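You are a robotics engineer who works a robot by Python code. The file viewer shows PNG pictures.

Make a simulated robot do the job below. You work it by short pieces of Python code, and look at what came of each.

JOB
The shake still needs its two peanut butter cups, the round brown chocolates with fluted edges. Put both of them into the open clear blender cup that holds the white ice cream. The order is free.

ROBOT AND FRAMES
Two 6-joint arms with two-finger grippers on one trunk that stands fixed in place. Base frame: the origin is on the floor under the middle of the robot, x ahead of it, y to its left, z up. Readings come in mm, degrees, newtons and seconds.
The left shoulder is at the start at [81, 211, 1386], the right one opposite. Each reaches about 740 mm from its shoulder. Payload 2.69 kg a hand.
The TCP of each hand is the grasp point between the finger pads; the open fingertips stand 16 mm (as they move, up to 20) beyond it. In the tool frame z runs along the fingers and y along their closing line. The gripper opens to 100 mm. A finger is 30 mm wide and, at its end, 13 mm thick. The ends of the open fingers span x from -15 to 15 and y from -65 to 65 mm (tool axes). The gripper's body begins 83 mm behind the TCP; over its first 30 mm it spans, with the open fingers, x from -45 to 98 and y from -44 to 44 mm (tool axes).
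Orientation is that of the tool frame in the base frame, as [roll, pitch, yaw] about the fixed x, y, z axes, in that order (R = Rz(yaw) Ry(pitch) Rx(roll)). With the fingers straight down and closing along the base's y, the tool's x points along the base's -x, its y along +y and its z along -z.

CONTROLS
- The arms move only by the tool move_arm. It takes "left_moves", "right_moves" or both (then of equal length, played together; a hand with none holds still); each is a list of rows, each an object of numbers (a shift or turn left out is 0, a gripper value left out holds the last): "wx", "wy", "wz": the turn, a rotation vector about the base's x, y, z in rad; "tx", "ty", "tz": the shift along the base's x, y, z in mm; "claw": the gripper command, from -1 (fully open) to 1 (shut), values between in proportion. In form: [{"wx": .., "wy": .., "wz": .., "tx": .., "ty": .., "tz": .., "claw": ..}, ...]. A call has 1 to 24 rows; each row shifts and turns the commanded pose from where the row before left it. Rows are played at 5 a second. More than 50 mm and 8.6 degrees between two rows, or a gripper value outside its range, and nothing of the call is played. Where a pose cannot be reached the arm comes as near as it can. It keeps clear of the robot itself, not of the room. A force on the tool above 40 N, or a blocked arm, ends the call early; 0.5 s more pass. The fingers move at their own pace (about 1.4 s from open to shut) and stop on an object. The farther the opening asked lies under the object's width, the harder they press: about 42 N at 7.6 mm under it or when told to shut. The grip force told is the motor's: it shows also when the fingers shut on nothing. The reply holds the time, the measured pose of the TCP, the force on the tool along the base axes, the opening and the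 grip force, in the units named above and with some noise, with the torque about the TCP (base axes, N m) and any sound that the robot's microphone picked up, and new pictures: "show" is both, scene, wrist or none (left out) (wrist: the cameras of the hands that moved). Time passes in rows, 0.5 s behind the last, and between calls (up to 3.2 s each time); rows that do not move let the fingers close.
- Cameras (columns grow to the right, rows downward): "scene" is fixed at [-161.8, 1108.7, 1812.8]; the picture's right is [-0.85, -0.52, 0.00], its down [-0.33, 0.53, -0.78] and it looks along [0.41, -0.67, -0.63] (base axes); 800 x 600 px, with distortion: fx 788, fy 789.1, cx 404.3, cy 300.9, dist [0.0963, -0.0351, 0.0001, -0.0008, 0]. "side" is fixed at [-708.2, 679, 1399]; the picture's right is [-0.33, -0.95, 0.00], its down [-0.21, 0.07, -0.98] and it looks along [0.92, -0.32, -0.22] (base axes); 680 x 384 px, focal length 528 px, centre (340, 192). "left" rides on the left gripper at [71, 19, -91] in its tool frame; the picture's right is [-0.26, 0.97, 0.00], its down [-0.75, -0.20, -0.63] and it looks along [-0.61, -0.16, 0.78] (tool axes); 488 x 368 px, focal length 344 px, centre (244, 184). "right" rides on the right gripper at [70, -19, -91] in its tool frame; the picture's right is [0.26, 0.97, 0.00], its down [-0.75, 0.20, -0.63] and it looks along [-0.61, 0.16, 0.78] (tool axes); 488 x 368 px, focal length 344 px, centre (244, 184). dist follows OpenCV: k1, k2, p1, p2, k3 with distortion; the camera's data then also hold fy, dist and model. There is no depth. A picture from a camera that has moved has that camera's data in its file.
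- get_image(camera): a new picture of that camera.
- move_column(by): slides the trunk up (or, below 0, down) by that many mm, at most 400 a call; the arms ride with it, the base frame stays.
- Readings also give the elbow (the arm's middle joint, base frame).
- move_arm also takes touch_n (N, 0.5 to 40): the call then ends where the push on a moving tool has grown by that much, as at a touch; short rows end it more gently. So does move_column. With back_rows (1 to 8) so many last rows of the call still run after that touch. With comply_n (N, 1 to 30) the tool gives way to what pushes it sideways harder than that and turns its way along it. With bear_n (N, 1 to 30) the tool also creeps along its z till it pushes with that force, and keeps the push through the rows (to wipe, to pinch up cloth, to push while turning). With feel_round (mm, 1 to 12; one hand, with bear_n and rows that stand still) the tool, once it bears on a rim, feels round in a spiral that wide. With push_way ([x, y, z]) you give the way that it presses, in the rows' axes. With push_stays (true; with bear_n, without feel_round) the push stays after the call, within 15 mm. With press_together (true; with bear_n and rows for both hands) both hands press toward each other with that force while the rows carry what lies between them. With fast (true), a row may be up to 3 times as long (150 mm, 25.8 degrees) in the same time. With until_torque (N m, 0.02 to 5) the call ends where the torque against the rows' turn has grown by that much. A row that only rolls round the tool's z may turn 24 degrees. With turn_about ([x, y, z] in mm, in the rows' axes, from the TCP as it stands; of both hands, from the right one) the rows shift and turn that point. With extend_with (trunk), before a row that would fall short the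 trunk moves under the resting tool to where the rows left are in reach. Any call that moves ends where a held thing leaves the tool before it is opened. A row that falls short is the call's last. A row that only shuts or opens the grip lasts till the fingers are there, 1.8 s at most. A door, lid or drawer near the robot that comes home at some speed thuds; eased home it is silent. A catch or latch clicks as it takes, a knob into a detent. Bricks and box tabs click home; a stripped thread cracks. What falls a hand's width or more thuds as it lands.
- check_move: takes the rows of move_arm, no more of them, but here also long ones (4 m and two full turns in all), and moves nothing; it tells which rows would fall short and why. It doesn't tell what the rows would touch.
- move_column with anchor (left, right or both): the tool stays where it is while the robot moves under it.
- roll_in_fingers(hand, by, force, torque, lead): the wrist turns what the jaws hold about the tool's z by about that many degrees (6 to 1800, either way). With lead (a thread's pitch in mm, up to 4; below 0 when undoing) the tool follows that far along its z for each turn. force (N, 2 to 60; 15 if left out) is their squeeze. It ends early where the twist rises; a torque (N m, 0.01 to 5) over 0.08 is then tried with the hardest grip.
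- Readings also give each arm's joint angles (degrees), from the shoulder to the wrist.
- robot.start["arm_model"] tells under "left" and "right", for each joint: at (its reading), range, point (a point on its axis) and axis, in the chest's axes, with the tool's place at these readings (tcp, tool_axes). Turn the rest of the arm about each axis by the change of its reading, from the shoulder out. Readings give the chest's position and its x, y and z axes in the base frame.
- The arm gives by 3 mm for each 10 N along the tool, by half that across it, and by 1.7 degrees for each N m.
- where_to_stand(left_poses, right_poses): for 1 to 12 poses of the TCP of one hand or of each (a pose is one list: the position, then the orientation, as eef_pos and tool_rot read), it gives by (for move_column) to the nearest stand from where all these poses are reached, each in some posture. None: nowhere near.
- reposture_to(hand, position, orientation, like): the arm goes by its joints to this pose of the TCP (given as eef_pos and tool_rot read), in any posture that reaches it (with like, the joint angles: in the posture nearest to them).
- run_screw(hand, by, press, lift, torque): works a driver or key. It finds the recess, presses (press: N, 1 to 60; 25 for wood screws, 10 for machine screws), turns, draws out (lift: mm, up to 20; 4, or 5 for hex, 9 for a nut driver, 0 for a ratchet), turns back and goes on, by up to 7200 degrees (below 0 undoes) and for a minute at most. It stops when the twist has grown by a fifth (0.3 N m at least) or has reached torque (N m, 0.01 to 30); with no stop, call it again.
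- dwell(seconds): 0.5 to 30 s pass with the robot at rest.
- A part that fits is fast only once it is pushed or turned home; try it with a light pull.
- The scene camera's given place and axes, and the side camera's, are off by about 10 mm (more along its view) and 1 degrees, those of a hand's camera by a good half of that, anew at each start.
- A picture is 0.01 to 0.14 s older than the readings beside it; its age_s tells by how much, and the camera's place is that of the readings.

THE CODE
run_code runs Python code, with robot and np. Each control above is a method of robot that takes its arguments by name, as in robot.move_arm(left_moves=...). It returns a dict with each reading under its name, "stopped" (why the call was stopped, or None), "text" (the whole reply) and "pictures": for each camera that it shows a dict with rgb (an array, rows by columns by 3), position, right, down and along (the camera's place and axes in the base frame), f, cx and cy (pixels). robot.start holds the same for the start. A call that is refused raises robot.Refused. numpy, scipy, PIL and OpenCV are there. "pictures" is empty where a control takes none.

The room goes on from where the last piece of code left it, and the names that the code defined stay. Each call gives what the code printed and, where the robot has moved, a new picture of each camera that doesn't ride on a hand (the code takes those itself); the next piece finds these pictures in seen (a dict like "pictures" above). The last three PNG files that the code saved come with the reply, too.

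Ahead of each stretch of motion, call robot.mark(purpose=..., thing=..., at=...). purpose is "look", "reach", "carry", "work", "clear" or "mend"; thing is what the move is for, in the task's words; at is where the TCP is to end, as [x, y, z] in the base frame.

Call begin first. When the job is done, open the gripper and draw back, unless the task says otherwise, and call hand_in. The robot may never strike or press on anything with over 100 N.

Request:
begin()

```text
The code runs in /workdir/runs/start0.
time: 0.0
left_eef_pos: [192.7, 257.7, 1384.2]
left_tool_rot: [-179.9, 0.0, -179.9]
left_ft_force: [0.0, 0.4, -0.6]
left_wrist_torque: [0.0, -0.03, 0.01]
left_finger_gap: 100.0
left_grasp_force: 0.0
left_joint angles: [36.1, 125.4, 0.0, 131.6, -40.0, 94.3, -136.7]
left_elbow: [50.8, 443.9, 1550.9]
right_eef_pos: [562.0, -211.7, 1094.9]
right_tool_rot: [-180.0, 0.0, 179.9]
right_ft_force: [-0.7, -0.3, -0.6]
right_wrist_torque: [0.02, 0.04, -0.02]
right_finger_gap: 100.0
right_grasp_force: 0.1
right_joint angles: [52.8, 6.6, 0.0, 63.2, 11.6, -113.4, 13.3]
right_elbow: [328.5, -202.5, 1233.8]
trunk travel left (down, up): [-940.0, 0.0]
chest position: [0.1, 0.2, 1382.6]
chest axes: [[1.0, 0.0, -0.0001], [0.0, 1.0, -0.0001], [0.0001, 0.0001, 1.0]]
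at 0 s; pictures: scene, side
```

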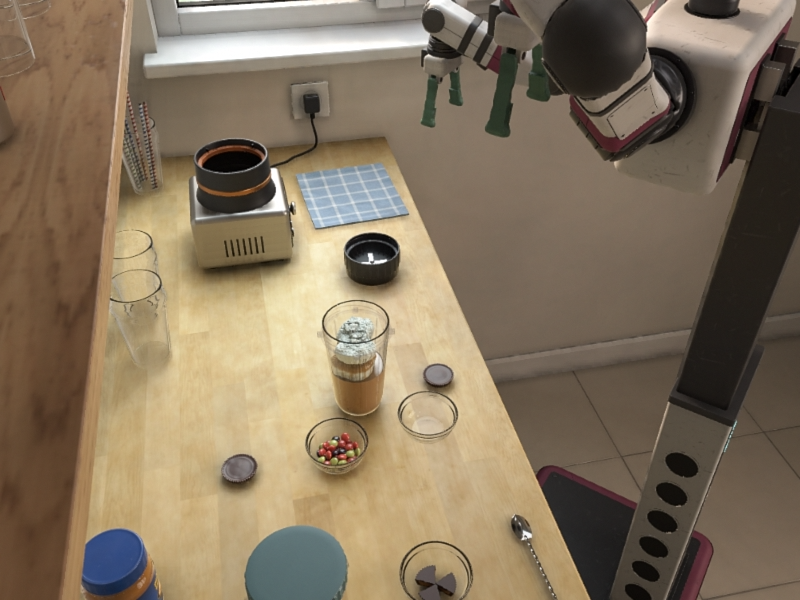

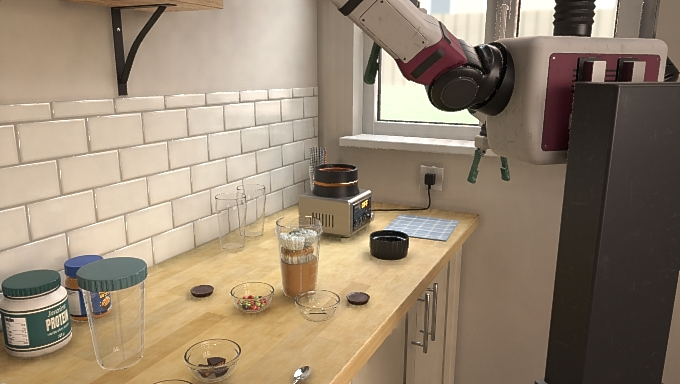

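```python
from PIL import Image
import cv2
print(robot.start.keys())
P=robot.start['pictures']
for k,v in P.items():
    print(k,{a:b for a,b in v.items() if a!='rgb'})
print(robot.start['arm_model'])
def crop(img,box,s,name):
    Image.fromarray(img).crop(box).resize(((box[2]-box[0])*s,(box[3]-box[1])*s),Image.BICUBIC).save(name)
crop(P['scene']['rgb'],(200,280,500,520),4,'a.png')
crop(P['side']['rgb'],(170,200,410,340),5,'b.png')
imgs={}
for c in ['left','right']:
    r=robot.get_image(camera=c)
    imgs[c]=r['pictures'][c]
    print(c,{a:b for a,b in imgs[c].items() if a!='rgb'})
Image.fromarray(np.hstack([imgs['left']['rgb'],imgs['right']['rgb']])).save('c.png')
```

```text
dict_keys(['stopped', 'text', 'time', 'left_eef_pos', 'left_tool_rot', 'left_ft_force', 'left_wrist_torque', 'left_finger_gap', 'left_grasp_force', 'left_joint angles', 'left_elbow', 'right_eef_pos', 'right_tool_rot', 'right_ft_force', 'right_wrist_torque', 'right_finger_gap', 'right_grasp_force', 'right_joint angles', 'right_elbow', 'trunk travel left (down, up)', 'chest position', 'chest axes', 'pictures', 'arm_model'])
scene {'position': array([-161.8, 1108.7, 1812.8]), 'right': array([-0.8528, -0.5223,  0.    ]), 'down': array([-0.3267,  0.5334, -0.7802]), 'along': array([ 0.4075, -0.6653, -0.6255]), 'f': 788.0, 'cx': 404.3, 'cy': 300.9, 'fy': 789.1, 'dist': array([ 0.0963, -0.0351,  0.0001, -0.0008,  0.    ]), 'model': 'radial', 'age_s': 0.041}
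right {'position': array([ 490.5, -231.3, 1186.2]), 'right': array([-2.576e-01,  9.663e-01, -4.000e-04]), 'down': array([0.7503, 0.2003, 0.63  ]), 'along': array([ 0.6089,  0.162 , -0.7765]), 'f': 344.4, 'cx': 244.0, 'cy': 184.0, 'age_s': 0.024}
left {'position': array([ 123.5,  276.8, 1474.5]), 'right': array([ 2.577e-01,  9.662e-01, -3.000e-04]), 'down': array([ 0.7505, -0.2   ,  0.6299]), 'along': array([ 0.6086, -0.1627, -0.7766]), 'f': 344.4, 'cx': 244.0, 'cy': 184.0, 'age_s': 0.032}
side {'position': array([-708.2,  679. , 1399. ]), 'right': array([-0.3269, -0.9451,  0.    ]), 'down': array([-0.207 ,  0.0716, -0.9757]), 'along': array([ 0.9221, -0.3189, -0.219 ]), 'f': 527.5, 'cx': 340.0, 'cy': 192.0, 'age_s': 0.051}
{'left': {'at': [36.12, 125.37, 0.0, 131.64, -39.99, 94.26, -136.71], 'range': [[-66.0, 170.0], [-23.0, 147.0], [0.0, 0.0], [2.0, 144.0], [-164.0, 164.0], [-115.0, 115.0], [-172.0, 172.0]], 'point': [[69.8, 147.9, 0.1], [81.0, 211.1, 3.6], [65.1, 282.9, 48.6], [50.3, 445.9, 169.1], [116.0, 408.4, 195.8], [193.1, 257.5, 207.6], [193.1, 257.5, 152.6]], 'axis': [[0.0, -0.9553, -0.2956], [0.8077, -0.1743, 0.5633], [0.0, 0.0, 0.0], [0.5602, 0.525, -0.6408], [-0.7259, 0.6838, -0.0743], [0.6857, 0.7279, 0.0002], [-0.0001, -0.0001, 1.0]], 'slides': [False, False, False, False, False, False, False], 'tcp': [193.1, 257.5, 2.6], 'tool_axes': [[-1.0, 0.0, -0.0001], [0.0, 1.0, 0.0001], [0.0001, 0.0001, -1.0]]}, 'right': {'at': [52.75, 6.56, 0.0, 63.19, 11.58, -113.42, 13.3], 'range': [[-66.0, 170.0], [-23.0, 147.0], [0.0, 0.0], [2.0, 144.0], [-164.0, 164.0], [-115.0, 115.0], [-172.0, 172.0]], 'point': [[69.8, -148.1, 0.1], [84.9, -210.2, 7.2], [152.4, -210.1, -46.5], [326.7, -203.5, -151.0], [405.6, -190.6, -145.8], [561.6, -212.4, -82.1], [561.6, -212.3, -137.1]],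 'axis': [[0.0, -0.9554, 0.2954], [-0.6052, -0.2352, -0.7606], [0.0, 0.0, 0.0], [0.1468, -0.972, 0.1837], [0.893, 0.2101, 0.3979], [0.2293, -0.9734, -0.0005], [0.0003, 0.0006, -1.0]], 'slides': [False, False, False, False, False, False, False], 'tcp': [561.7, -212.2, -287.1], 'tool_axes': [[-1.0, 0.0008, -0.0003], [0.0008, 1.0, 0.0006], [0.0003, 0.0006, -1.0]]}}
left {'position': array([ 123.5,  276.8, 1474.5]), 'right': array([ 2.577e-01,  9.662e-01, -3.000e-04]), 'down': array([ 0.7505, -0.2   ,  0.6299]), 'along': array([ 0.6086, -0.1627, -0.7766]), 'f': 344.4, 'cx': 244.0, 'cy': 184.0, 'age_s': 0.032}
right {'position': array([ 490.5, -231.3, 1186.2]), 'right': array([-2.576e-01,  9.663e-01, -4.000e-04]), 'down': array([0.7503, 0.2003, 0.63  ]), 'along': array([ 0.6089,  0.162 , -0.7765]), 'f': 344.4, 'cx': 244.0, 'cy': 184.0, 'age_s': 0.024}
at 0 s; pictures: a.png, b.png, c.png
```

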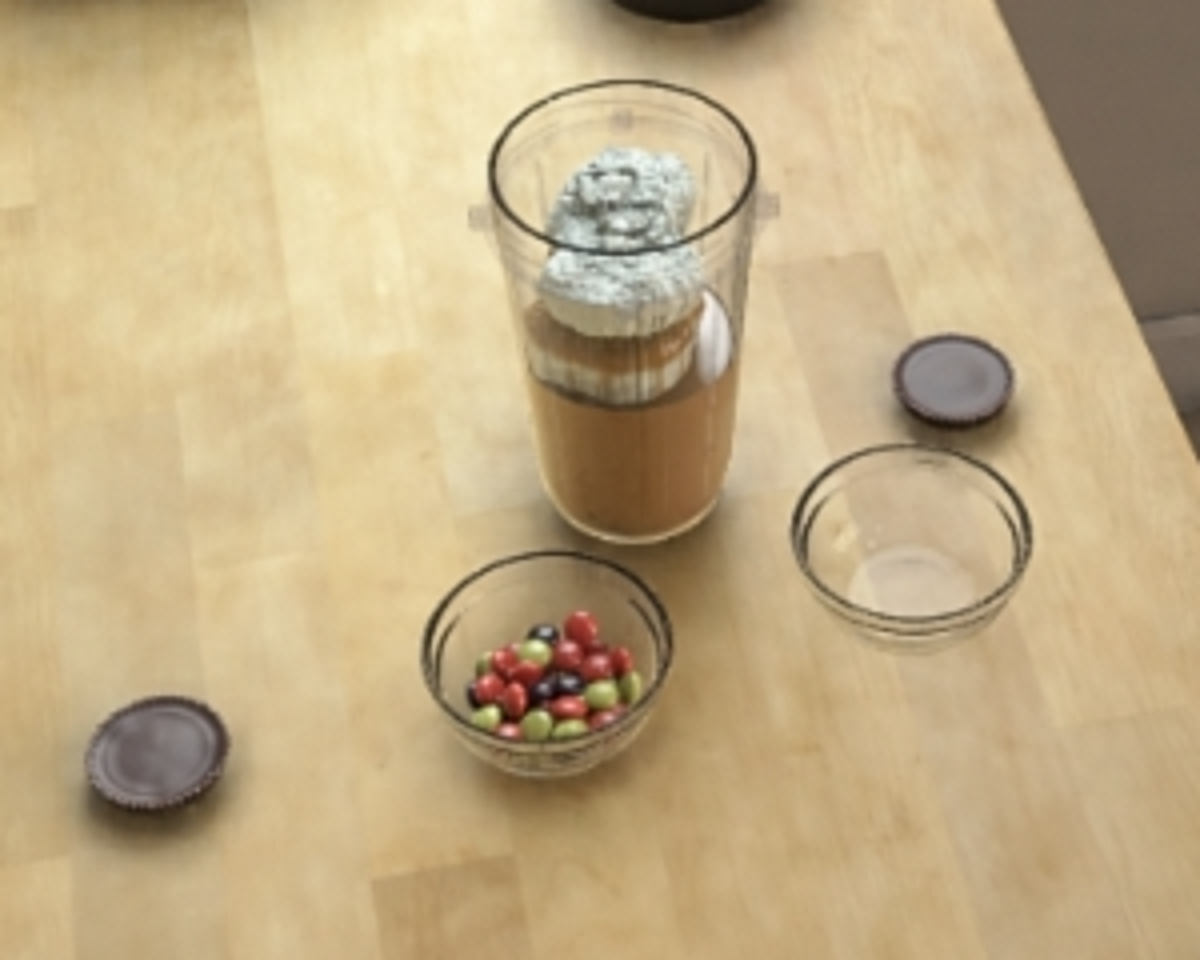

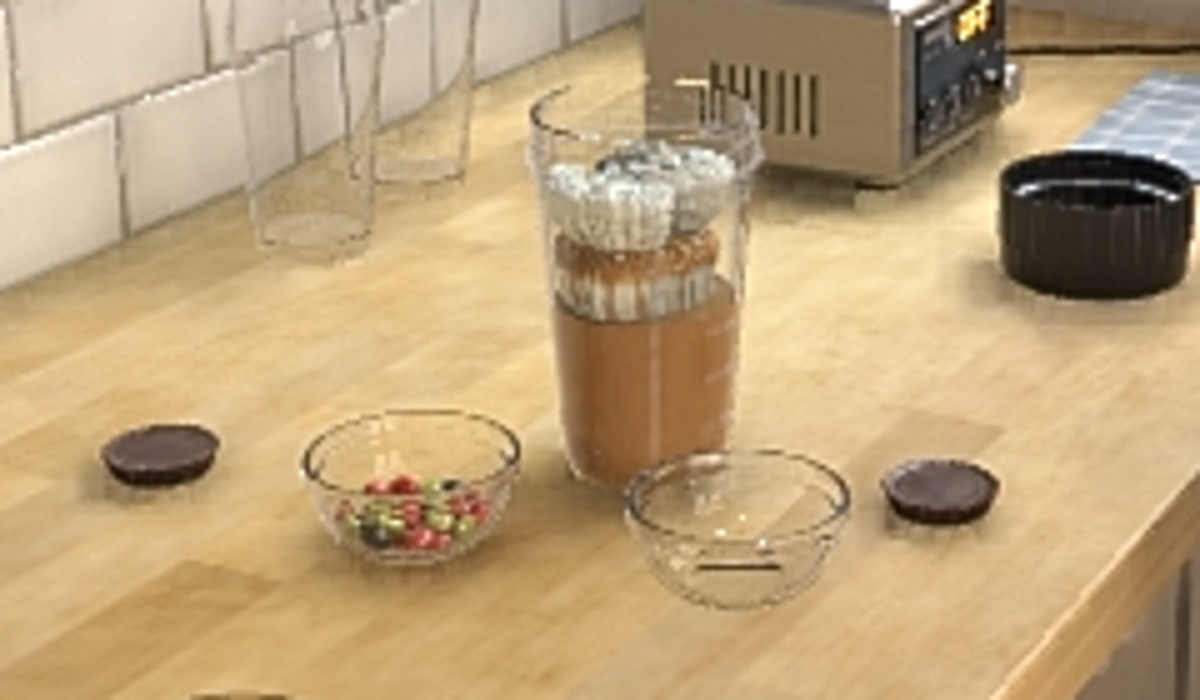

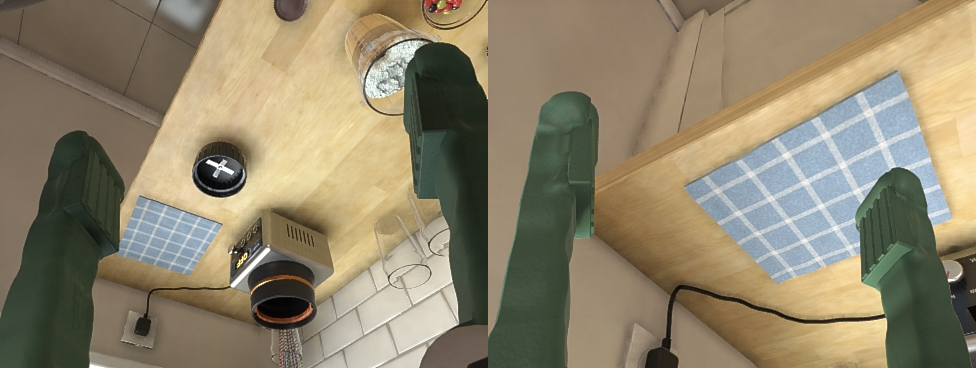

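```python
def ray(cam,u,v):
    f=cam['f'];fy=cam.get('fy',f)
    if 'dist' in cam:
        K=np.array([[f,0,cam['cx']],[0,fy,cam['cy']],[0,0,1]])
        x,y=cv2.undistortPoints(np.array([[[u,v]]],float),K,np.array(cam['dist']))[0,0]
    else:
        x=(u-cam['cx'])/f;y=(v-cam['cy'])/fy
    d=np.array(cam['along'])+x*np.array(cam['right'])+y*np.array(cam['down'])
    return np.array(cam['position'],float),d/np.linalg.norm(d)
def tri(*rs):
    A=np.zeros((3,3));b=np.zeros(3)
    for o,d in rs:
        M=np.eye(3)-np.outer(d,d);A+=M;b+=M@o
    p=np.linalg.solve(A,b)
    return p.round(1),[round(float(np.linalg.norm(np.cross(p-o,d))),1) for o,d in rs]
def onz(cam,u,v,z):
    o,d=ray(cam,u,v);return (o+d*(z-o[2])/d[2]).round(1)
def proj(cam,p):
    q=np.array(p,float)-cam['position'];x=q@cam['right'];y=q@cam['down'];z=q@cam['along']
    x/=z;y/=z
    if 'dist' in cam:
        k1,k2,p1,p2,k3=cam['dist'];r=x*x+y*y;s=1+k1*r+k2*r*r+k3*r**3
        x,y=x*s+2*p1*x*y+p2*(r+2*x*x),y*s+p1*(r+2*y*y)+2*p2*x*y
    return np.array([cam['cx']+cam['f']*x,cam['cy']+cam.get('fy',cam['f'])*y])
S,D,L,Rr=P['scene'],P['side'],imgs['left'],imgs['right']
print('A',tri(ray(S,200+953/4,280+378/4),ray(D,170+940/5,200+484/5)))
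print('A',tri(ray(S,200+953/4,280+378/4),ray(D,170+940/5,200+484/5),ray(L,291,4)))
print('B',tri(ray(S,200+158/4,280+750/4),ray(D,170+161/5,200+447/5)))
print('rim',tri(ray(S,200+623/4,280+167/4),ray(D,170+645/5,200+110/5)))
print('rim',tri(ray(S,200+623/4,280+167/4),ray(D,170+645/5,200+110/5),ray(L,402,76)))
print('candy bowl',tri(ray(S,200+548/4,280+652/4),ray(D,170+412/5,200+457/5)))
print('empty bowl',tri(ray(S,200+912/4,280+533/4),ray(D,170+738/5,200+497/5)))
print('blade',tri(ray(S,372,248),ray(D,389.5,235),ray(L,219,174)))
print('cloth',tri(ray(S,409,213),ray(L,138,195),ray(Rr,685-488,185)))
print('cloth',tri(ray(S,409,213),ray(L,138,195),ray(Rr,899-488,70)))
print('cloth',tri(ray(S,381,163),ray(Rr,685-488,185)))
print('cloth',tri(ray(S,315,228),ray(L,224,224),ray(Rr,951-488,220)))
print('cloth',tri(ray(S,296,175),ray(L,192,276),ray(Rr,779-488,283)))
crop(L['rgb'],(244,0,488,160),5,'a.png')
```

```text
A (array([267.3, 302.8, 934.4]), [2.3, 2.3])
A (array([252.4, 311.6, 943.2]), [9.8, 4.4, 7.9])
B (array([412.1, 612.3, 936.6]), [1.6, 1.6])
rim (array([ 346.7,  409.2, 1087.3]), [3.2, 3.2])
rim (array([ 330. ,  415. , 1091.4]), [11.8, 4.9, 11.9])
candy bowl (array([309.2, 520. , 959.9]), [2.9, 2.9])
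empty bowl (array([227.8, 404.3, 959.8]), [2.6, 2.6])
blade (array([488.4, 134.6, 988.4]), [14.5, 5.5, 14.3])
cloth (array([ 665.5, -193.2,  838. ]), [36.4, 79.0, 92.5])
cloth (array([549.3, -77.9, 919.9]), [13.9, 17.4, 4.9])
cloth (array([ 709.3, -220.6,  933.2]), [6.0, 6.0])
cloth (array([683.1,  71.8, 918.8]), [15.2, 18.5, 5.3])
cloth (array([841.8, -70.3, 922.4]), [15.8, 17.1, 4.6])
at 0 s; pictures: a.png
```

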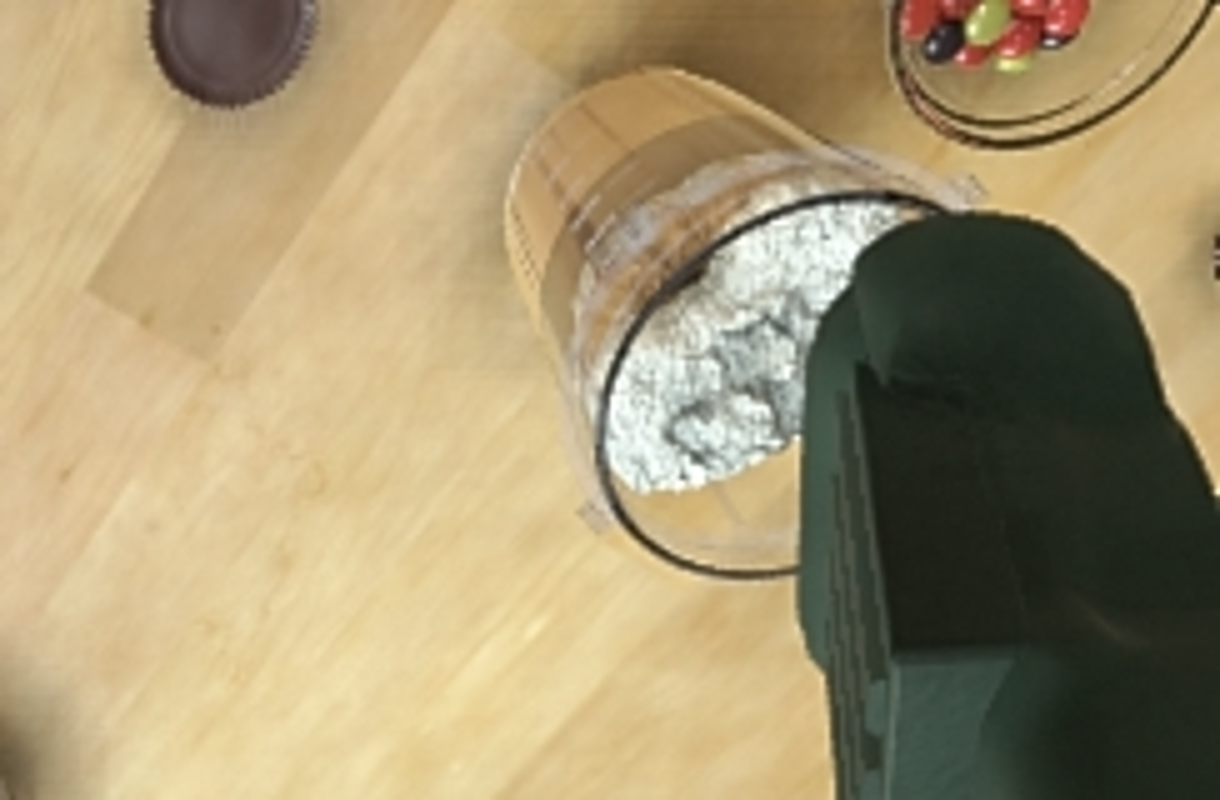

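```python
crop(S['rgb'],(180,0,580,300),4,'a.png')
crop(L['rgb'],(80,110,360,368),5,'b.png')
crop(Rr['rgb'],(100,0,488,368),3,'c.png')
```

```text
at 0 s; pictures: a.png, b.png, c.png
```

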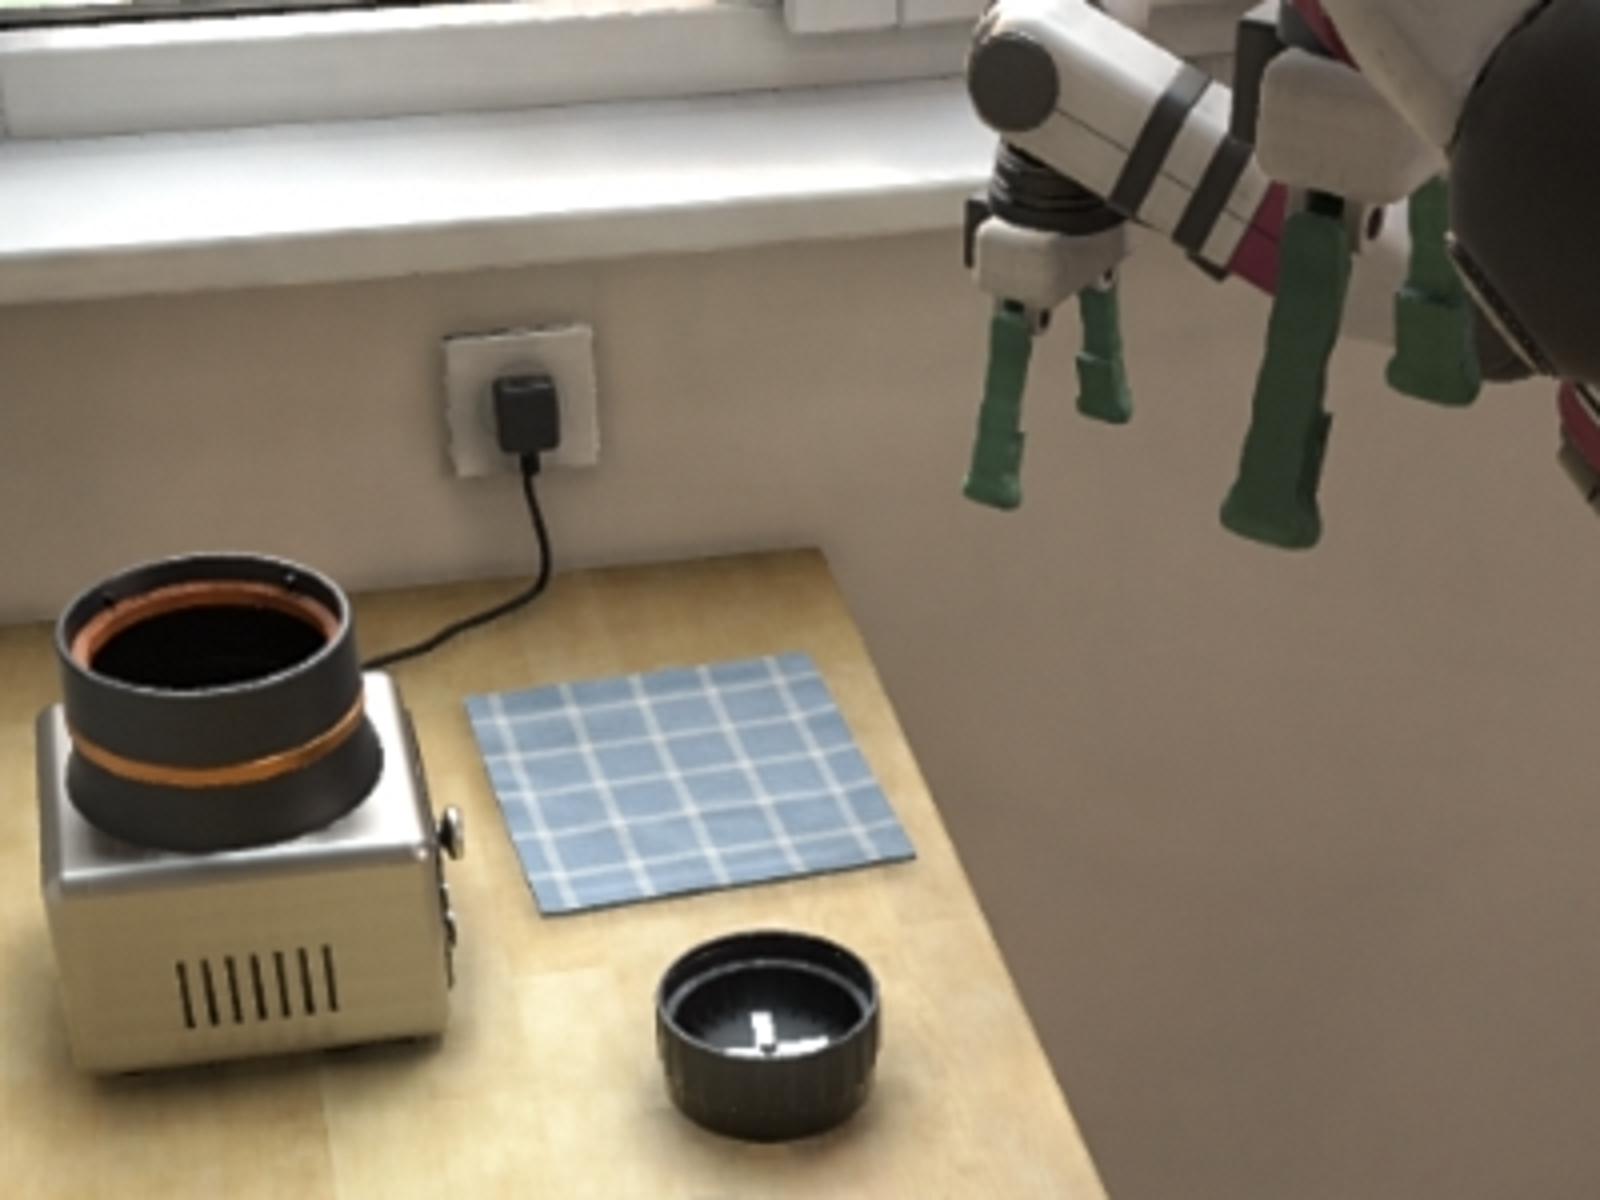

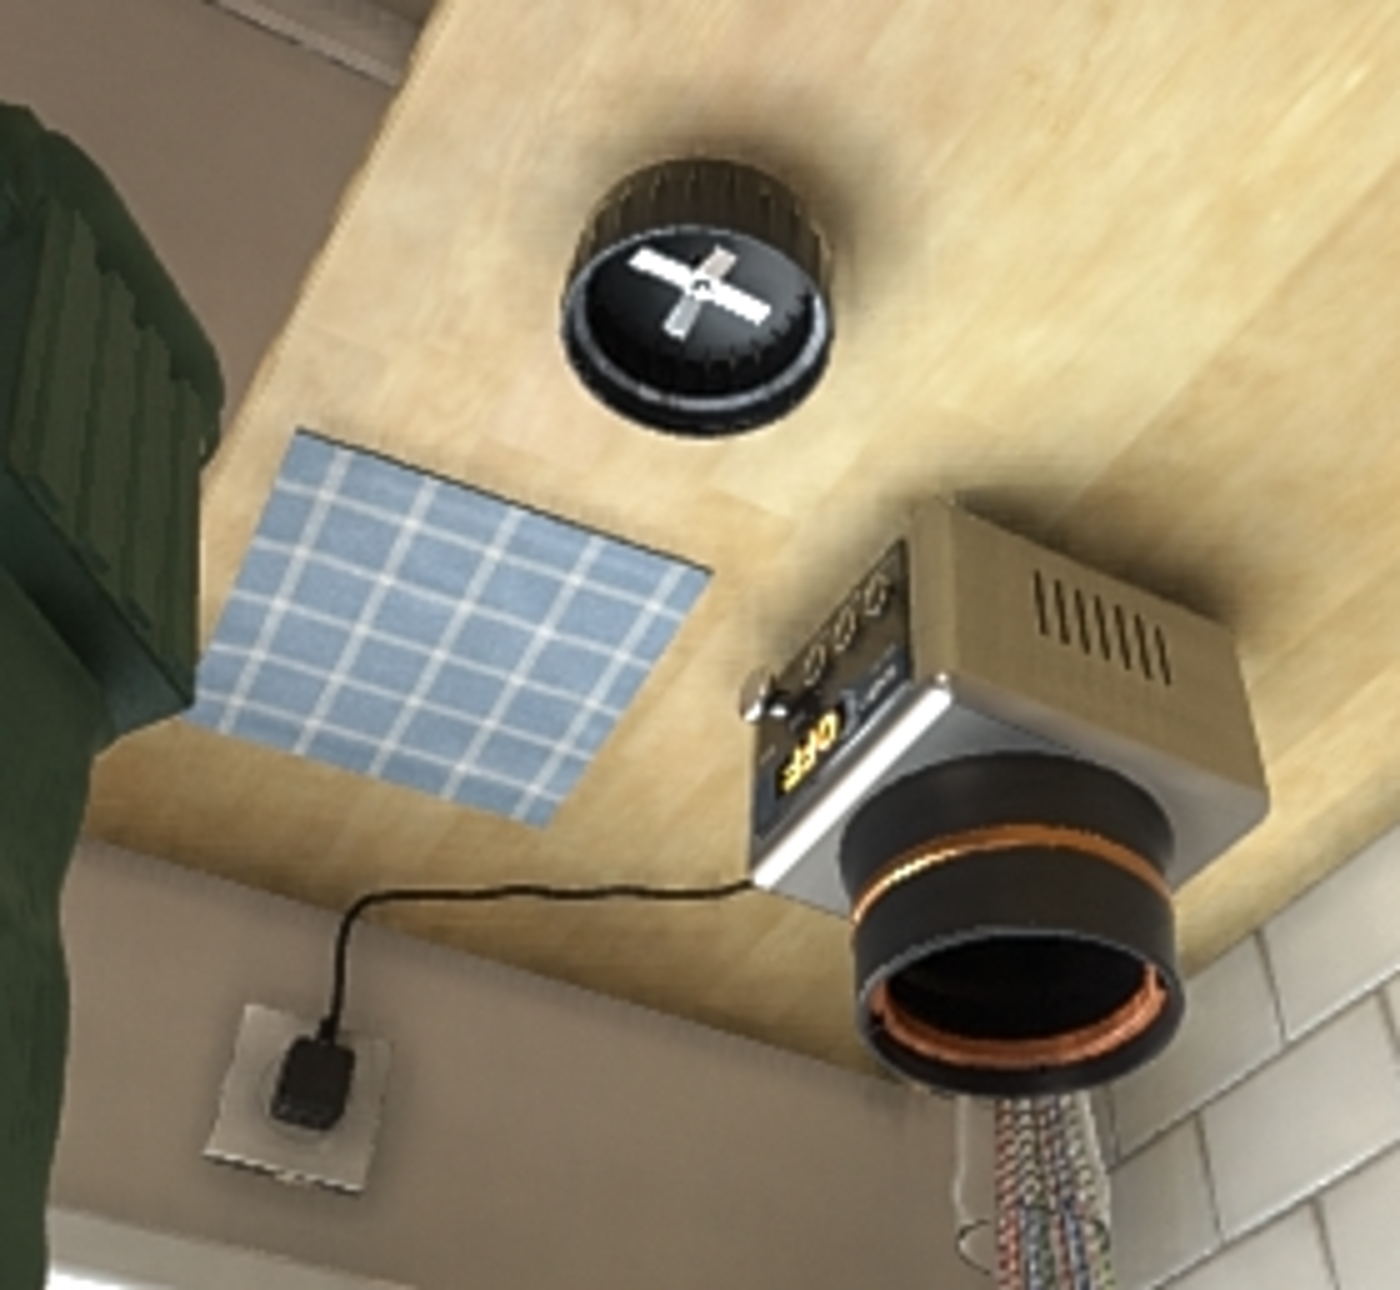

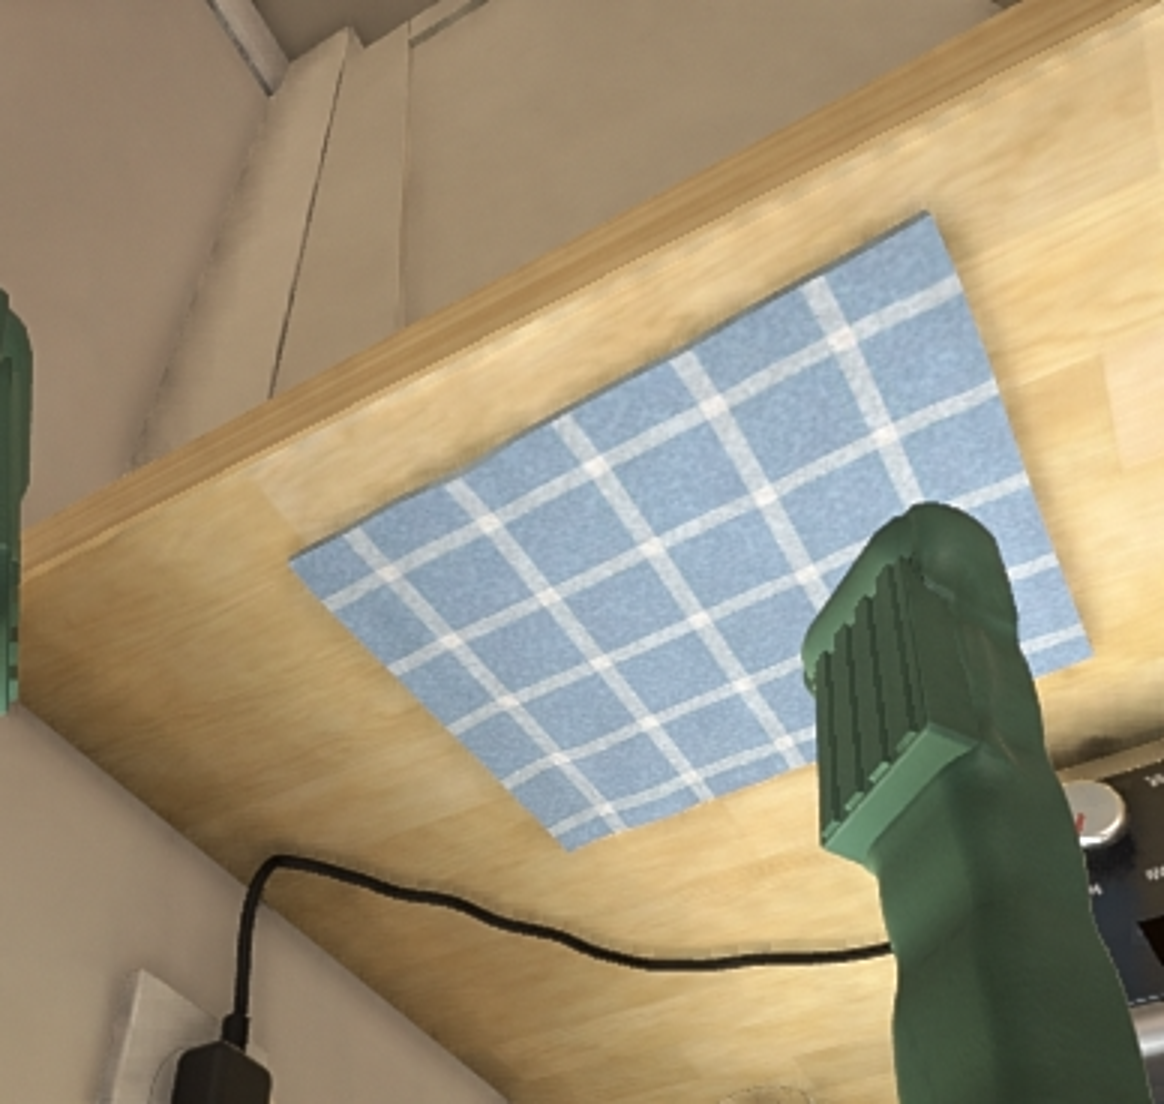

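```python
crop(D['rgb'],(290,130,530,270),6,'a.png')
crop(D['rgb'],(330,0,450,100),6,'b.png')
crop(S['rgb'],(380,510,500,600),6,'c.png')
```

```text
at 0 s; pictures: a.png, b.png, c.png
```

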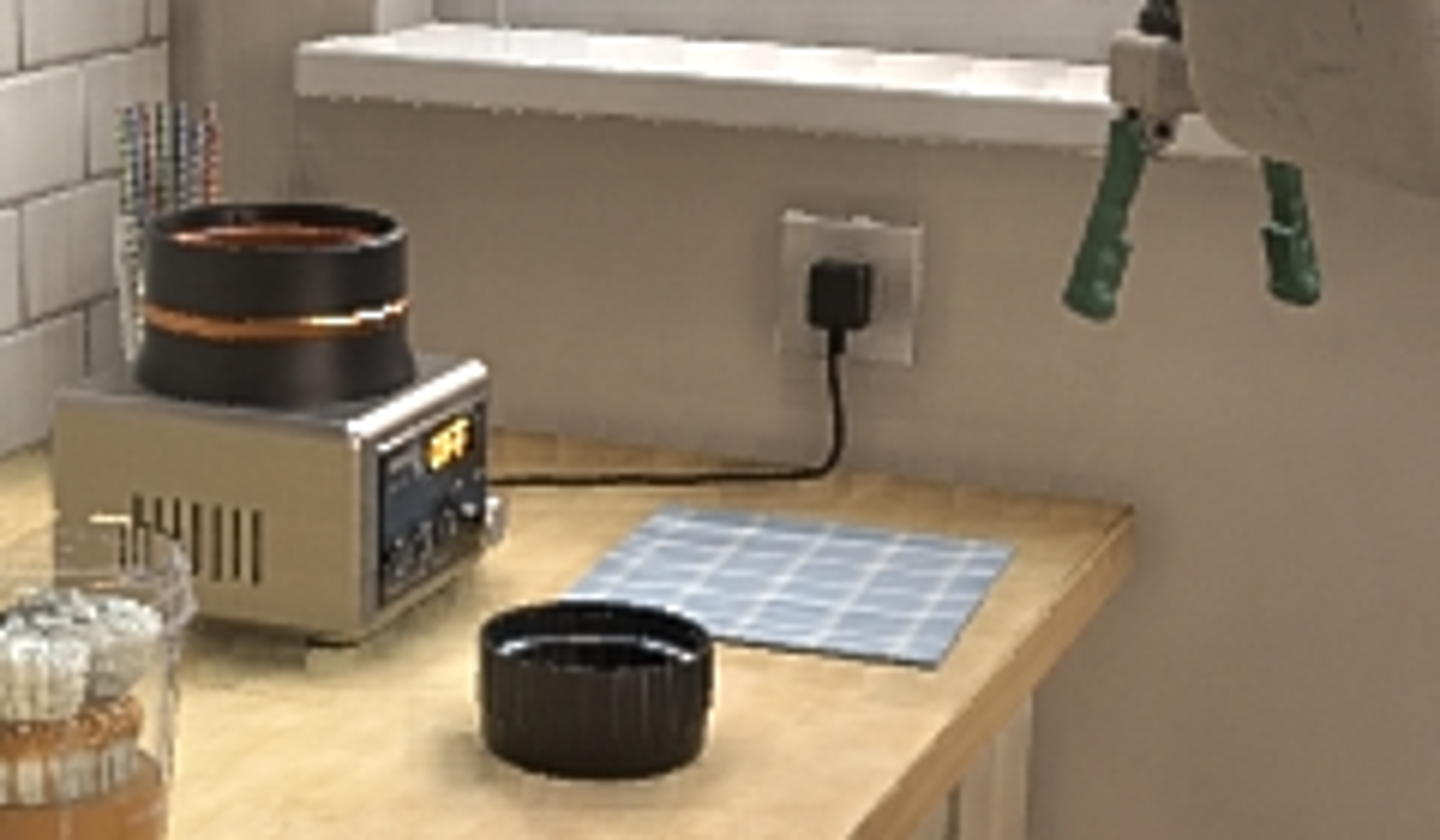

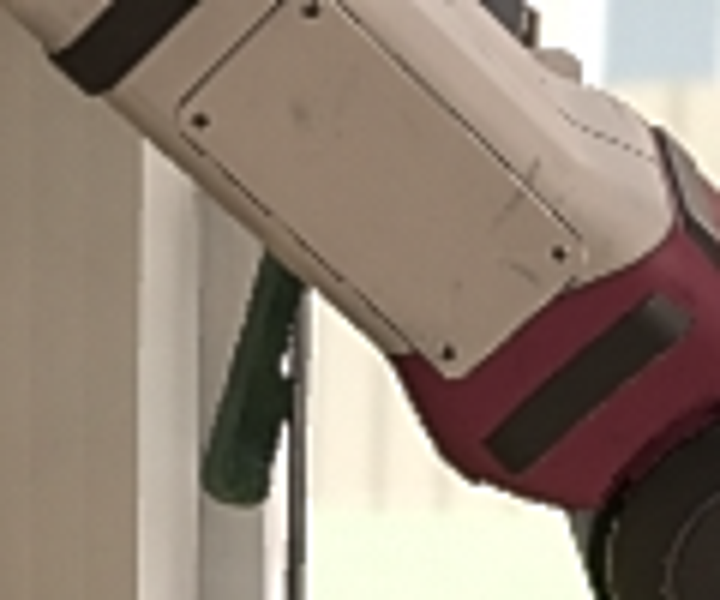

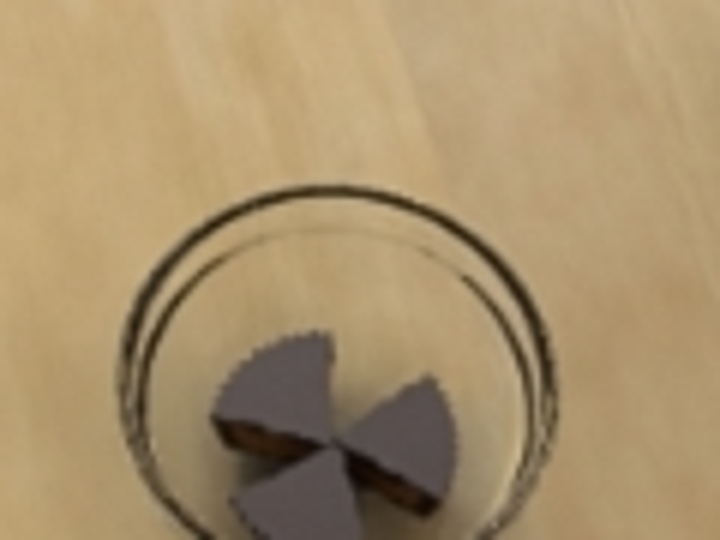

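```python
from scipy.optimize import least_squares
from scipy.spatial.transform import Rotation as Rot
s1=lambda x,y:(180+x/4,y/4)
s2=lambda x,y:(200+x/4,280+y/4)
l1=lambda x,y:(80+x/5,110+y/5)
l2=lambda x,y:(244+x/5,y/5)
r1=lambda x,y:(100+x/3,y/3)
d1=lambda x,y:(290+x/6,130+y/6)
d2=lambda x,y:(170+x/5,200+y/5)
cams={'S':(S,'S'),'D':(D,'D'),'L':(L,'L'),'R':(Rr,'R')}
obs={
'c1':{'S':s1(916,855),'L':l1(298,429),'R':r1(930,213),'D':d1(938,664)},
'c2':{'S':s1(803,650),'R':r1(290,563),'D':d1(1018,546)},
'c3':{'S':s1(463,697),'L':l1(544,829),'R':r1(568,852),'D':d1(668,505)},
'c4':{'S':s1(542,913),'L':l1(712,571),'R':r1(1092,656)},
'sock1':{'S':s1(599,463),'L':l1(247,1005),'R':r1(141,970),'D':d1(912,364)},
'sock2':{'S':s1(444,338),'L':l1(361,1190),'D':d1(783,217)},
'sock3':{'S':s1(591,328),'L':l1(206,1153),'D':d1(919,229)},
'plug':{'S':s1(530,470),'L':l1(327,1018),'R':r1(236,1016),'D':d1(836,351)},
'v1':{'S':s1(327,946),'L':l1(1044,634),'D':d1(257,511)},
'v2':{'S':s1(335,1010),'L':l1(1037,571),'D':d1(257,584)},
'v3':{'S':s1(181,962),'L':l1(1169,686),'D':d1(137,494)},
'blrim':{'S':s1(768,995),'L':l1(697,331),'D':d1(596,626)},
'hub':{'S':s1(768,1046),'L':l1(702,287)},
'motor':{'S':s1(205,624),'L':l1(1020,1013),'D':d1(276,227)},
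'A':{'S':s2(953,378),'D':d2(940,484),'L':l2(234,22)},
'B':{'S':s2(158,750),'D':d2(161,447)},
'rim':{'S':s2(623,167),'D':d2(645,110)},
'candy':{'S':s2(548,652),'D':d2(412,457)},
'empty':{'S':s2(912,533),'D':d2(738,497)},
'w1':{'S':s2(884,251),'L':l2(87,290),'D':d2(1003,428)},
'corner':{'S':s1(820,547),'D':d1(1133,505)},
}
known=[('S',s1(992,500),[562,-211.7+57,1094.9-16]),('S',s1(1105,415),[562,-211.7-57,1094.9-16]),
('S',s1(1270,533),[192.7,257.7+57,1384.2-16]),('S',s1(1434,392),[192.7,257.7-57,1384.2-16]),
('D',d1(1089,316),[562,-211.7+57,1094.9-16]),('D',d1(1296,302),[562,-211.7-57,1094.9-16]),('D',(330+235/6,502/6),[192.7,257.7+57,1384.2-16])]
flat=['c1','c2','c3','c4','w1','corner']
def adj(cam,x):
    c=dict(cam);M=np.array([cam['right'],cam['down'],cam['along']]).T
    c['position']=cam['position']+M@x[:3]
    M2=M@Rot.from_rotvec(np.radians(x[3:6])).as_matrix()
    c['right'],c['down'],c['along']=M2.T
    return c
def BA(verbose=True):
    names=list(obs);grp=['S','D','L','R']
    p0=[tri(*[ray(cams[c][0],*uv) for c,uv in obs[n].items()])[0] for n in names]
    x0=np.r_[np.zeros(24),np.ravel(p0),920]
    def res(x):
        E={g:x[6*i:6*i+6] for i,g in enumerate(grp)}
        C={k:adj(c,E[g]) for k,(c,g) in cams.items()}
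        pts=dict(zip(names,x[24:-1].reshape(-1,3)));r=[]
        for g in grp:
            r+=list(E[g]/(np.array([7,7,12,.7,.7,.7]) if g in 'SD' else np.array([3.5,3.5,5,.4,.4,.4])))
        for n in names:
            for c,uv in obs[n].items(): r+=list((proj(C[c],pts[n])-uv)/0.6)
        for c,uv,p in known: r+=list((proj(C[c],p)-uv)/1.5)
        for n in flat: r.append((pts[n][2]-x[-1]-(2 if n in('c1','c2','c3','c4') else 0))/1.)
        r.append((pts['A'][2]-pts['B'][2])/1.)
        return np.array(r)
    o=least_squares(res,x0,loss='soft_l1');x=o.x
    E={g:x[6*i:6*i+6] for i,g in enumerate(grp)}
    C={k:adj(c,E[g]) for k,(c,g) in cams.items()}
    pts=dict(zip(names,x[24:-1].reshape(-1,3)))
    sd=np.sqrt(np.diag(np.linalg.inv(o.jac.T@o.jac)))
    if verbose:
        print('cost',o.cost,'table',x[-1],sd[-1])
        for g in grp:print(g,E[g].round(2))
        for i,n in enumerate(names):print(n,pts[n].round(1),sd[24+3*i:27+3*i].round(1),{c:(proj(C[c],pts[n])-uv).round(1).tolist() for c,uv in obs[n].items()})
        for c,uv,p in known:print(c,(proj(C[c],p)-uv).round(1))
    return E,C,pts,x[-1]
E,C,pts,zt=BA()
```

```text
cost 14.737509322434008 table 911.9985353057281 2.761654808947578
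S [ 5.57 -2.25 -1.28 -0.67 -0.19 -0.7 ]
D [-2.03  6.66 -5.88 -0.47 -0.14 -0.22]
L [-0.18  7.85  4.54 -0.37 -0.11 -0.36]
R [ 0.88 -0.92 -0.48  0.17  0.08 -0.16]
c1 [554.  -75.6 913.8] [2.9 2.6 2.7] {'S': [0.1, 0.0], 'L': [-0.2, 0.2], 'R': [0.1, 0.0], 'D': [-0.1, 0.1]}
c2 [ 718.5 -219.4  914.1] [3.7 3.2 2.9] {'S': [0.3, 0.4], 'R': [-0.1, 0.1], 'D': [-0.1, 0.0]}
c3 [848.7 -72.2 914.7] [4.4 3.1 3. ] {'S': [-0.2, 0.1], 'L': [-0.2, -0.5], 'R': [-0.1, 0.0], 'D': [-0.3, 0.3]}
c4 [684.8  73.1 914. ] [3.6 2.8 2.9] {'S': [-0.2, 0.1], 'L': [-0.2, 0.6], 'R': [0.1, -0.2]}
sock1 [ 874.7 -241.2  980.3] [4.9 3.7 3. ] {'S': [-0.2, -0.8], 'L': [0.1, -0.1], 'R': [0.1, -0.2], 'D': [0.3, -0.2]}
sock2 [ 932.4 -183.1 1060.4] [5.9 4.6 3.4] {'S': [-0.0, 0.3], 'L': [-0.0, 0.2], 'D': [0.1, -0.1]}
sock3 [ 873.5 -240.2 1060.8] [5.8 4.9 3.4] {'S': [-0.1, -0.2], 'L': [0.0, -0.4], 'D': [0.1, -0.2]}
plug [ 893.2 -201.8  984.3] [4.8 3.5 2.9] {'S': [0.2, 0.3], 'L': [0.2, 0.3], 'R': [-0.0, 0.2], 'D': [0.4, 0.5]}
v1 [688.9 223.5 980.5] [3.8 2.7 3.2] {'S': [-0.1, -0.2], 'L': [-0.0, -0.2], 'D': [-0.0, 0.0]}
v2 [689.  223.7 944. ] [3.9 2.8 3.4] {'S': [-0.0, 0.0], 'L': [-0.1, -0.1], 'D': [-0.1, -0.1]}
v3 [734.6 270.5 981.5] [4.1 2.8 3.3] {'S': [-0.1, -0.1], 'L': [-0.0, -0.2], 'D': [0.0, -0.1]}
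blrim [510.3 124.3 962.7] [3.7 2.9 3.7] {'S': [0.6, -0.2], 'L': [0.3, 0.4], 'D': [-0.1, 1.4]}
hub [512.8 123.  930.7] [3.4 3.  3.7] {'S': [0.2, 0.2], 'L': [0.1, 0.3]}
motor [ 772.2  187.  1103.5] [4.1 2.8 2.9] {'S': [0.0, -0.0], 'L': [-0.1, -0.0], 'D': [-0.3, -0.0]}
A [261.4 307.5 921.3] [2.5 2.6 3. ] {'S': [0.1, 0.1], 'D': [-0.2, -0.2], 'L': [-0.1, 0.0]}
B [405.4 617.9 921.4] [3.9 3.5 3.1] {'S': [-0.1, 0.2], 'D': [0.2, -0.1]}
rim [ 342.6  413.8 1073.4] [2.8 2.9 2.7] {'S': [0.1, -0.2], 'D': [-0.2, 0.3]}
candy [302.3 525.1 946.2] [3.3 3.2 3.4] {'S': [0.1, -0.2], 'D': [-0.2, 0.2]}
empty [221.4 408.5 947.1] [2.9 2.9 3.2] {'S': [-0.0, 0.0], 'D': [0.0, -0.0]}
w1 [329.5 248.8 911.7] [2.5 2.5 2.8] {'S': [-0.2, -0.1], 'L': [0.2, -0.2], 'D': [0.6, -0.3]}
corner [ 781.1 -332.6  911.8] [4.8 4.6 2.9] {'S': [0.2, -0.0], 'D': [-0.2, -0.3]}
S [-0.6 -0.2]
S [-1.1 -0.3]
S [0.5 0.6]
S [-0.2  0.2]
D [ 0.5 -0.4]
D [-0.3 -0.6]
D [ 1. -0.]
at 0 s; pictures: none, as the robot has not moved
```

```python
def dia(c,a,b,z): 
    p,q=onz(C[c],*a,z),onz(C[c],*b,z);return np.linalg.norm(p-q).round(1),(p+q)/2
print('A',dia('S',s2(892,380),s2(1015,378),921.3),dia('L',l2(149,25),l2(318,15),921.3))
print('B',dia('S',s2(85,765),s2(231,740),921.3),dia('D',d2(101,452),d2(221,442),921.3))
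print('rim',dia('S',s2(488,170),s2(758,165),1073.4),dia('S',s2(623,79),s2(623,256),1073.4), dia('S',s2(497,170),s2(749,165),1073.4))
print('empty',dia('S',s2(791,530),s2(1033,537),947))
print('candy',dia('S',s2(421,655),s2(675,648),946))
# ice cream top
for y in (140,165,180):
    o,d=ray(C['D'],*d2(645,y)); t=np.linalg.norm(pts['rim'][:2]-o[:2])/np.linalg.norm(d[:2]);print(y,o+t*d)
print('ice',tri(ray(C['S'],*s2(612,182)),ray(C['L'],*l2(722,430))))
print('ice',tri(ray(C['S'],*s2(620,275)),ray(C['D'],*d2(612,180))))
print('jar',tri(ray(C['S'],113,556),ray(C['D'],84,261)))
print('lid',tri(ray(C['S'],296,568),ray(C['D'],112,268)))
print('glass',tri(ray(C['S'],134,285),ray(C['D'],230,196)))
for yaw in (180,-150,-135,-120,-90,150,135,90):
    ps=[[261,307,928,180,0,yaw],[261,307,1130,180,0,yaw],[343,414,1130,180,0,yaw],[343,414,1080,180,0,yaw],[405,618,928,180,0,yaw],[405,618,1130,180,0,yaw]]
    print(yaw,robot.where_to_stand(left_poses=ps)['text'])
```

```text
A (np.float64(49.4), array([261.1, 307.8, 921.3])) (np.float64(49.1), array([260.8 , 307.45, 921.3 ]))
B (np.float64(50.3), array([404.8, 618.4, 921.3])) (np.float64(51.2), array([405.3 , 618.35, 921.3 ]))
rim (np.float64(96.6), array([ 342.25,  414.45, 1073.4 ])) (np.float64(96.9), array([ 343.25,  413.2 , 1073.4 ])) (np.float64(90.2), array([ 342.25,  414.5 , 1073.4 ]))
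empty (np.float64(89.4), array([221.4 , 408.65, 947.  ]))
candy (np.float64(89.8), array([302.3 , 525.15, 946.  ]))
140 [ 342.54772237  413.57219626 1060.63258477]
165 [ 342.58765629  413.72873666 1049.391028  ]
180 [ 342.61169137  413.82300054 1042.62191236]
ice (array([ 355.6,  404.5, 1053.3]), [0.6, 0.6])
ice (array([ 329.9,  433.8, 1046.2]), [3.1, 3.1])
jar (array([ 375.4,  840.8, 1024.8]), [0.6, 0.6])
lid (array([ 168.9,  771. , 1078.1]), [0.7, 0.7])
glass (array([ 681.8,  515.3, 1062. ]), [0.9, 0.9])
180 by: None
-150 by: None
-135 by: None
-120 by: None
-90 by: None
150 by: None
135 by: None
90 by: None
at 0 s; pictures: scene, side
```

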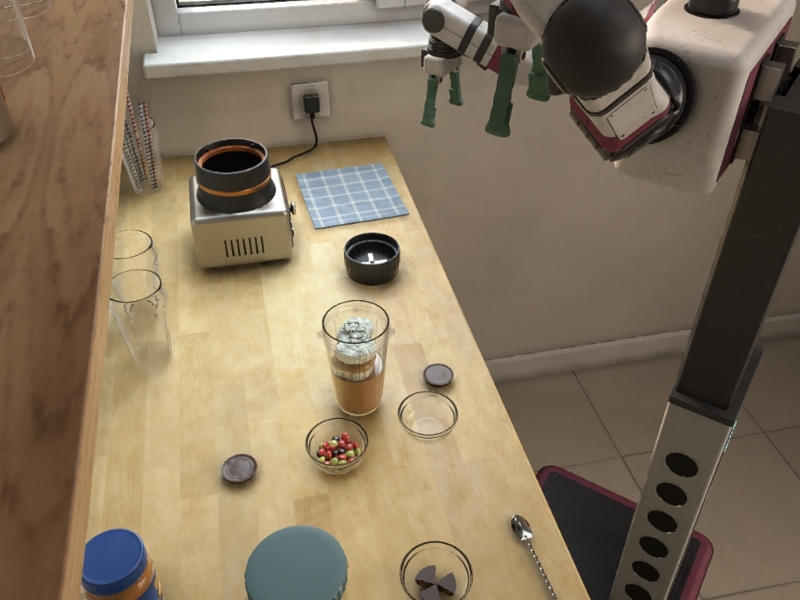

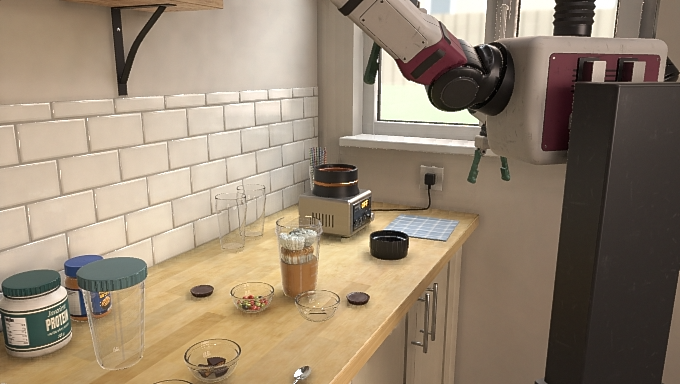

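```python
AM=robot.start['arm_model']['left']
q0=np.array(AM['at']);rng=np.array(AM['range']);idx=[0,1,3,4,5,6]
chest=np.array(robot.start['chest position'])
def fk(q,dz=0):
    R=np.eye(3);t=np.zeros(3);J=[]
    for i in range(7):
        p=np.array(AM['point'][i]);a=np.array(AM['axis'][i])
        J.append(R@p+t+chest+[0,0,dz])
        if i==2: continue
        Ri=Rot.from_rotvec(a/np.linalg.norm(a)*np.radians(q[i]-q0[i])).as_matrix()
        t=t+R@(p-Ri@p);R=R@Ri
    return R@np.array(AM['tcp'])+t+chest+[0,0,dz],R@np.array(AM['tool_axes']).T,J
def eul(e): return Rot.from_euler('xyz',e,degrees=True).as_matrix()
def ik(p,R,qs,dz=0):
    def res(x):
        q=np.zeros(7);q[idx]=x;pp,RR,_=fk(q,dz)
        return np.r_[pp-p,300*Rot.from_matrix(RR@R.T).as_rotvec()]
    o=least_squares(res,np.clip(np.array(qs)[idx],rng[idx,0]+.01,rng[idx,1]-.01),bounds=(rng[idx,0],rng[idx,1]),max_nfev=60)
    q=np.zeros(7);q[idx]=o.x;return q,np.linalg.norm(o.fun)
np.set_printoptions(suppress=True,linewidth=160)
for p in [[261,307,928],[261,307,1130],[343,414,1130],[343,414,1080],[405,618,928],[405,618,1130]]:
    print(p,robot.where_to_stand(left_poses=[p+[180,0,180]])['text'],'| right',robot.where_to_stand(right_poses=[p+[180,0,180]])['text'])
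    for qs in (q0,[52,7,0,63,-11,-113,-13],[0,60,0,100,-40,60,-130],[30,40,0,90,100,100,100],[30,40,0,90,-100,-100,-100]):
        q,e=ik(np.array(p),eul([180,0,180]),qs)
        print('   ',q.round(0),round(e,1),fk(q)[2][3].round(0))
```

```text
[261, 307, 928] by: 0.0 | right by: None
    [ -13.   35.    0.  109. -146.   93. -172.] 7.5 [  30.  375. 1147.]
    [ -13.    6.    0.  118.    7. -105.   -1.] 0.0 [  27.  244. 1099.]
    [ -13.   35.    0.  109. -146.   93. -172.] 7.5 [  30.  375. 1147.]
    [-16.   1.   0. 122. 164. 106. 171.] 112.2 [  15.  217. 1099.]
    [ -13.    6.    0.  118.    7. -105.   -1.] 0.0 [  27.  244. 1099.]
[261, 307, 1130] by: 0.0 | right by: None
    [   3.   68.    0.  131. -105.  107. -140.] 0.0 [ 108.  478. 1274.]
    [   1.   59.    0.  144.   77. -115.   53.] 48.4 [ 102.  459. 1236.]
    [   3.   68.    0.  131. -105.  107. -140.] 0.0 [ 108.  478. 1274.]
    [-17.  -0.   0. 144. 164. 115. 167.] 170.7 [  11.  211. 1100.]
    [  -9.  -23.    0.  143.  -37. -115.  -30.] 118.3 [  59.  100. 1117.]
[343, 414, 1130] by: 0.0 | right by: None
    [   7.   73.    0.   99. -105.   99. -169.] 0.0 [ 119.  487. 1305.]
    [   3.   69.    0.  126.   75. -104.   36.] 0.0 [ 108.  481. 1283.]
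    [   7.   73.    0.   99. -105.   99. -169.] 0.0 [ 119.  487. 1305.]
    [ -1.  16.   0. 129. 164. 115. 172.] 225.9 [  92.  290. 1105.]
    [   3.   69.    0.  126.   75. -104.   36.] 0.0 [ 108.  481. 1283.]
[343, 414, 1080] by: 0.0 | right by: None
    [   4.   66.    0.   97. -113.   97. -172.] 2.9 [ 113.  474. 1269.]
    [   2.   56.    0.  122.   61. -109.   28.] 0.0 [ 105.  450. 1222.]
    [   4.   66.    0.   97. -113.   97. -172.] 2.9 [ 113.  474. 1269.]
    [ -0.  15.   0. 123. 164. 115. 172.] 204.7 [  97.  287. 1105.]
    [   2.   56.    0.  122.   61. -109.   28.] 0.0 [ 105.  450. 1222.]
[405, 618, 928] by: None | right by: None
    [   1.   57.    0.   74. -137.   73. -172.] 169.6 [ 102.  453. 1226.]
    [ 35.  45.   0.  21.  41. -68. -36.] 37.4 [ 248.  397. 1242.]
    [   1.   57.    0.   74. -137.   73. -172.] 169.6 [ 102.  453. 1226.]
    [ 44.  35.   0.   2. 164.  49. 172.] 228.1 [ 294.  348. 1246.]
    [ 35.  45.   0.  21.  41. -68. -36.] 37.4 [ 248.  397. 1242.]
[405, 618, 1130] by: None | right by: None
    [   2.   83.    0.   84. -109.   83. -172.] 136.4 [ 102.  497. 1347.]
    [  37.   61.    0.   48.   49. -102.  -26.] 0.0 [ 228.  447. 1305.]
    [   2.   83.    0.   84. -109.   83. -172.] 136.4 [ 102.  497. 1347.]
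    [ 77.  56.   0.   2. 164.  95. 138.] 216.1 [ 313.  387. 1427.]
    [  37.   61.    0.   48.   49. -102.  -26.] 0.0 [ 228.  447. 1305.]
at 0 s; pictures: scene, side
```

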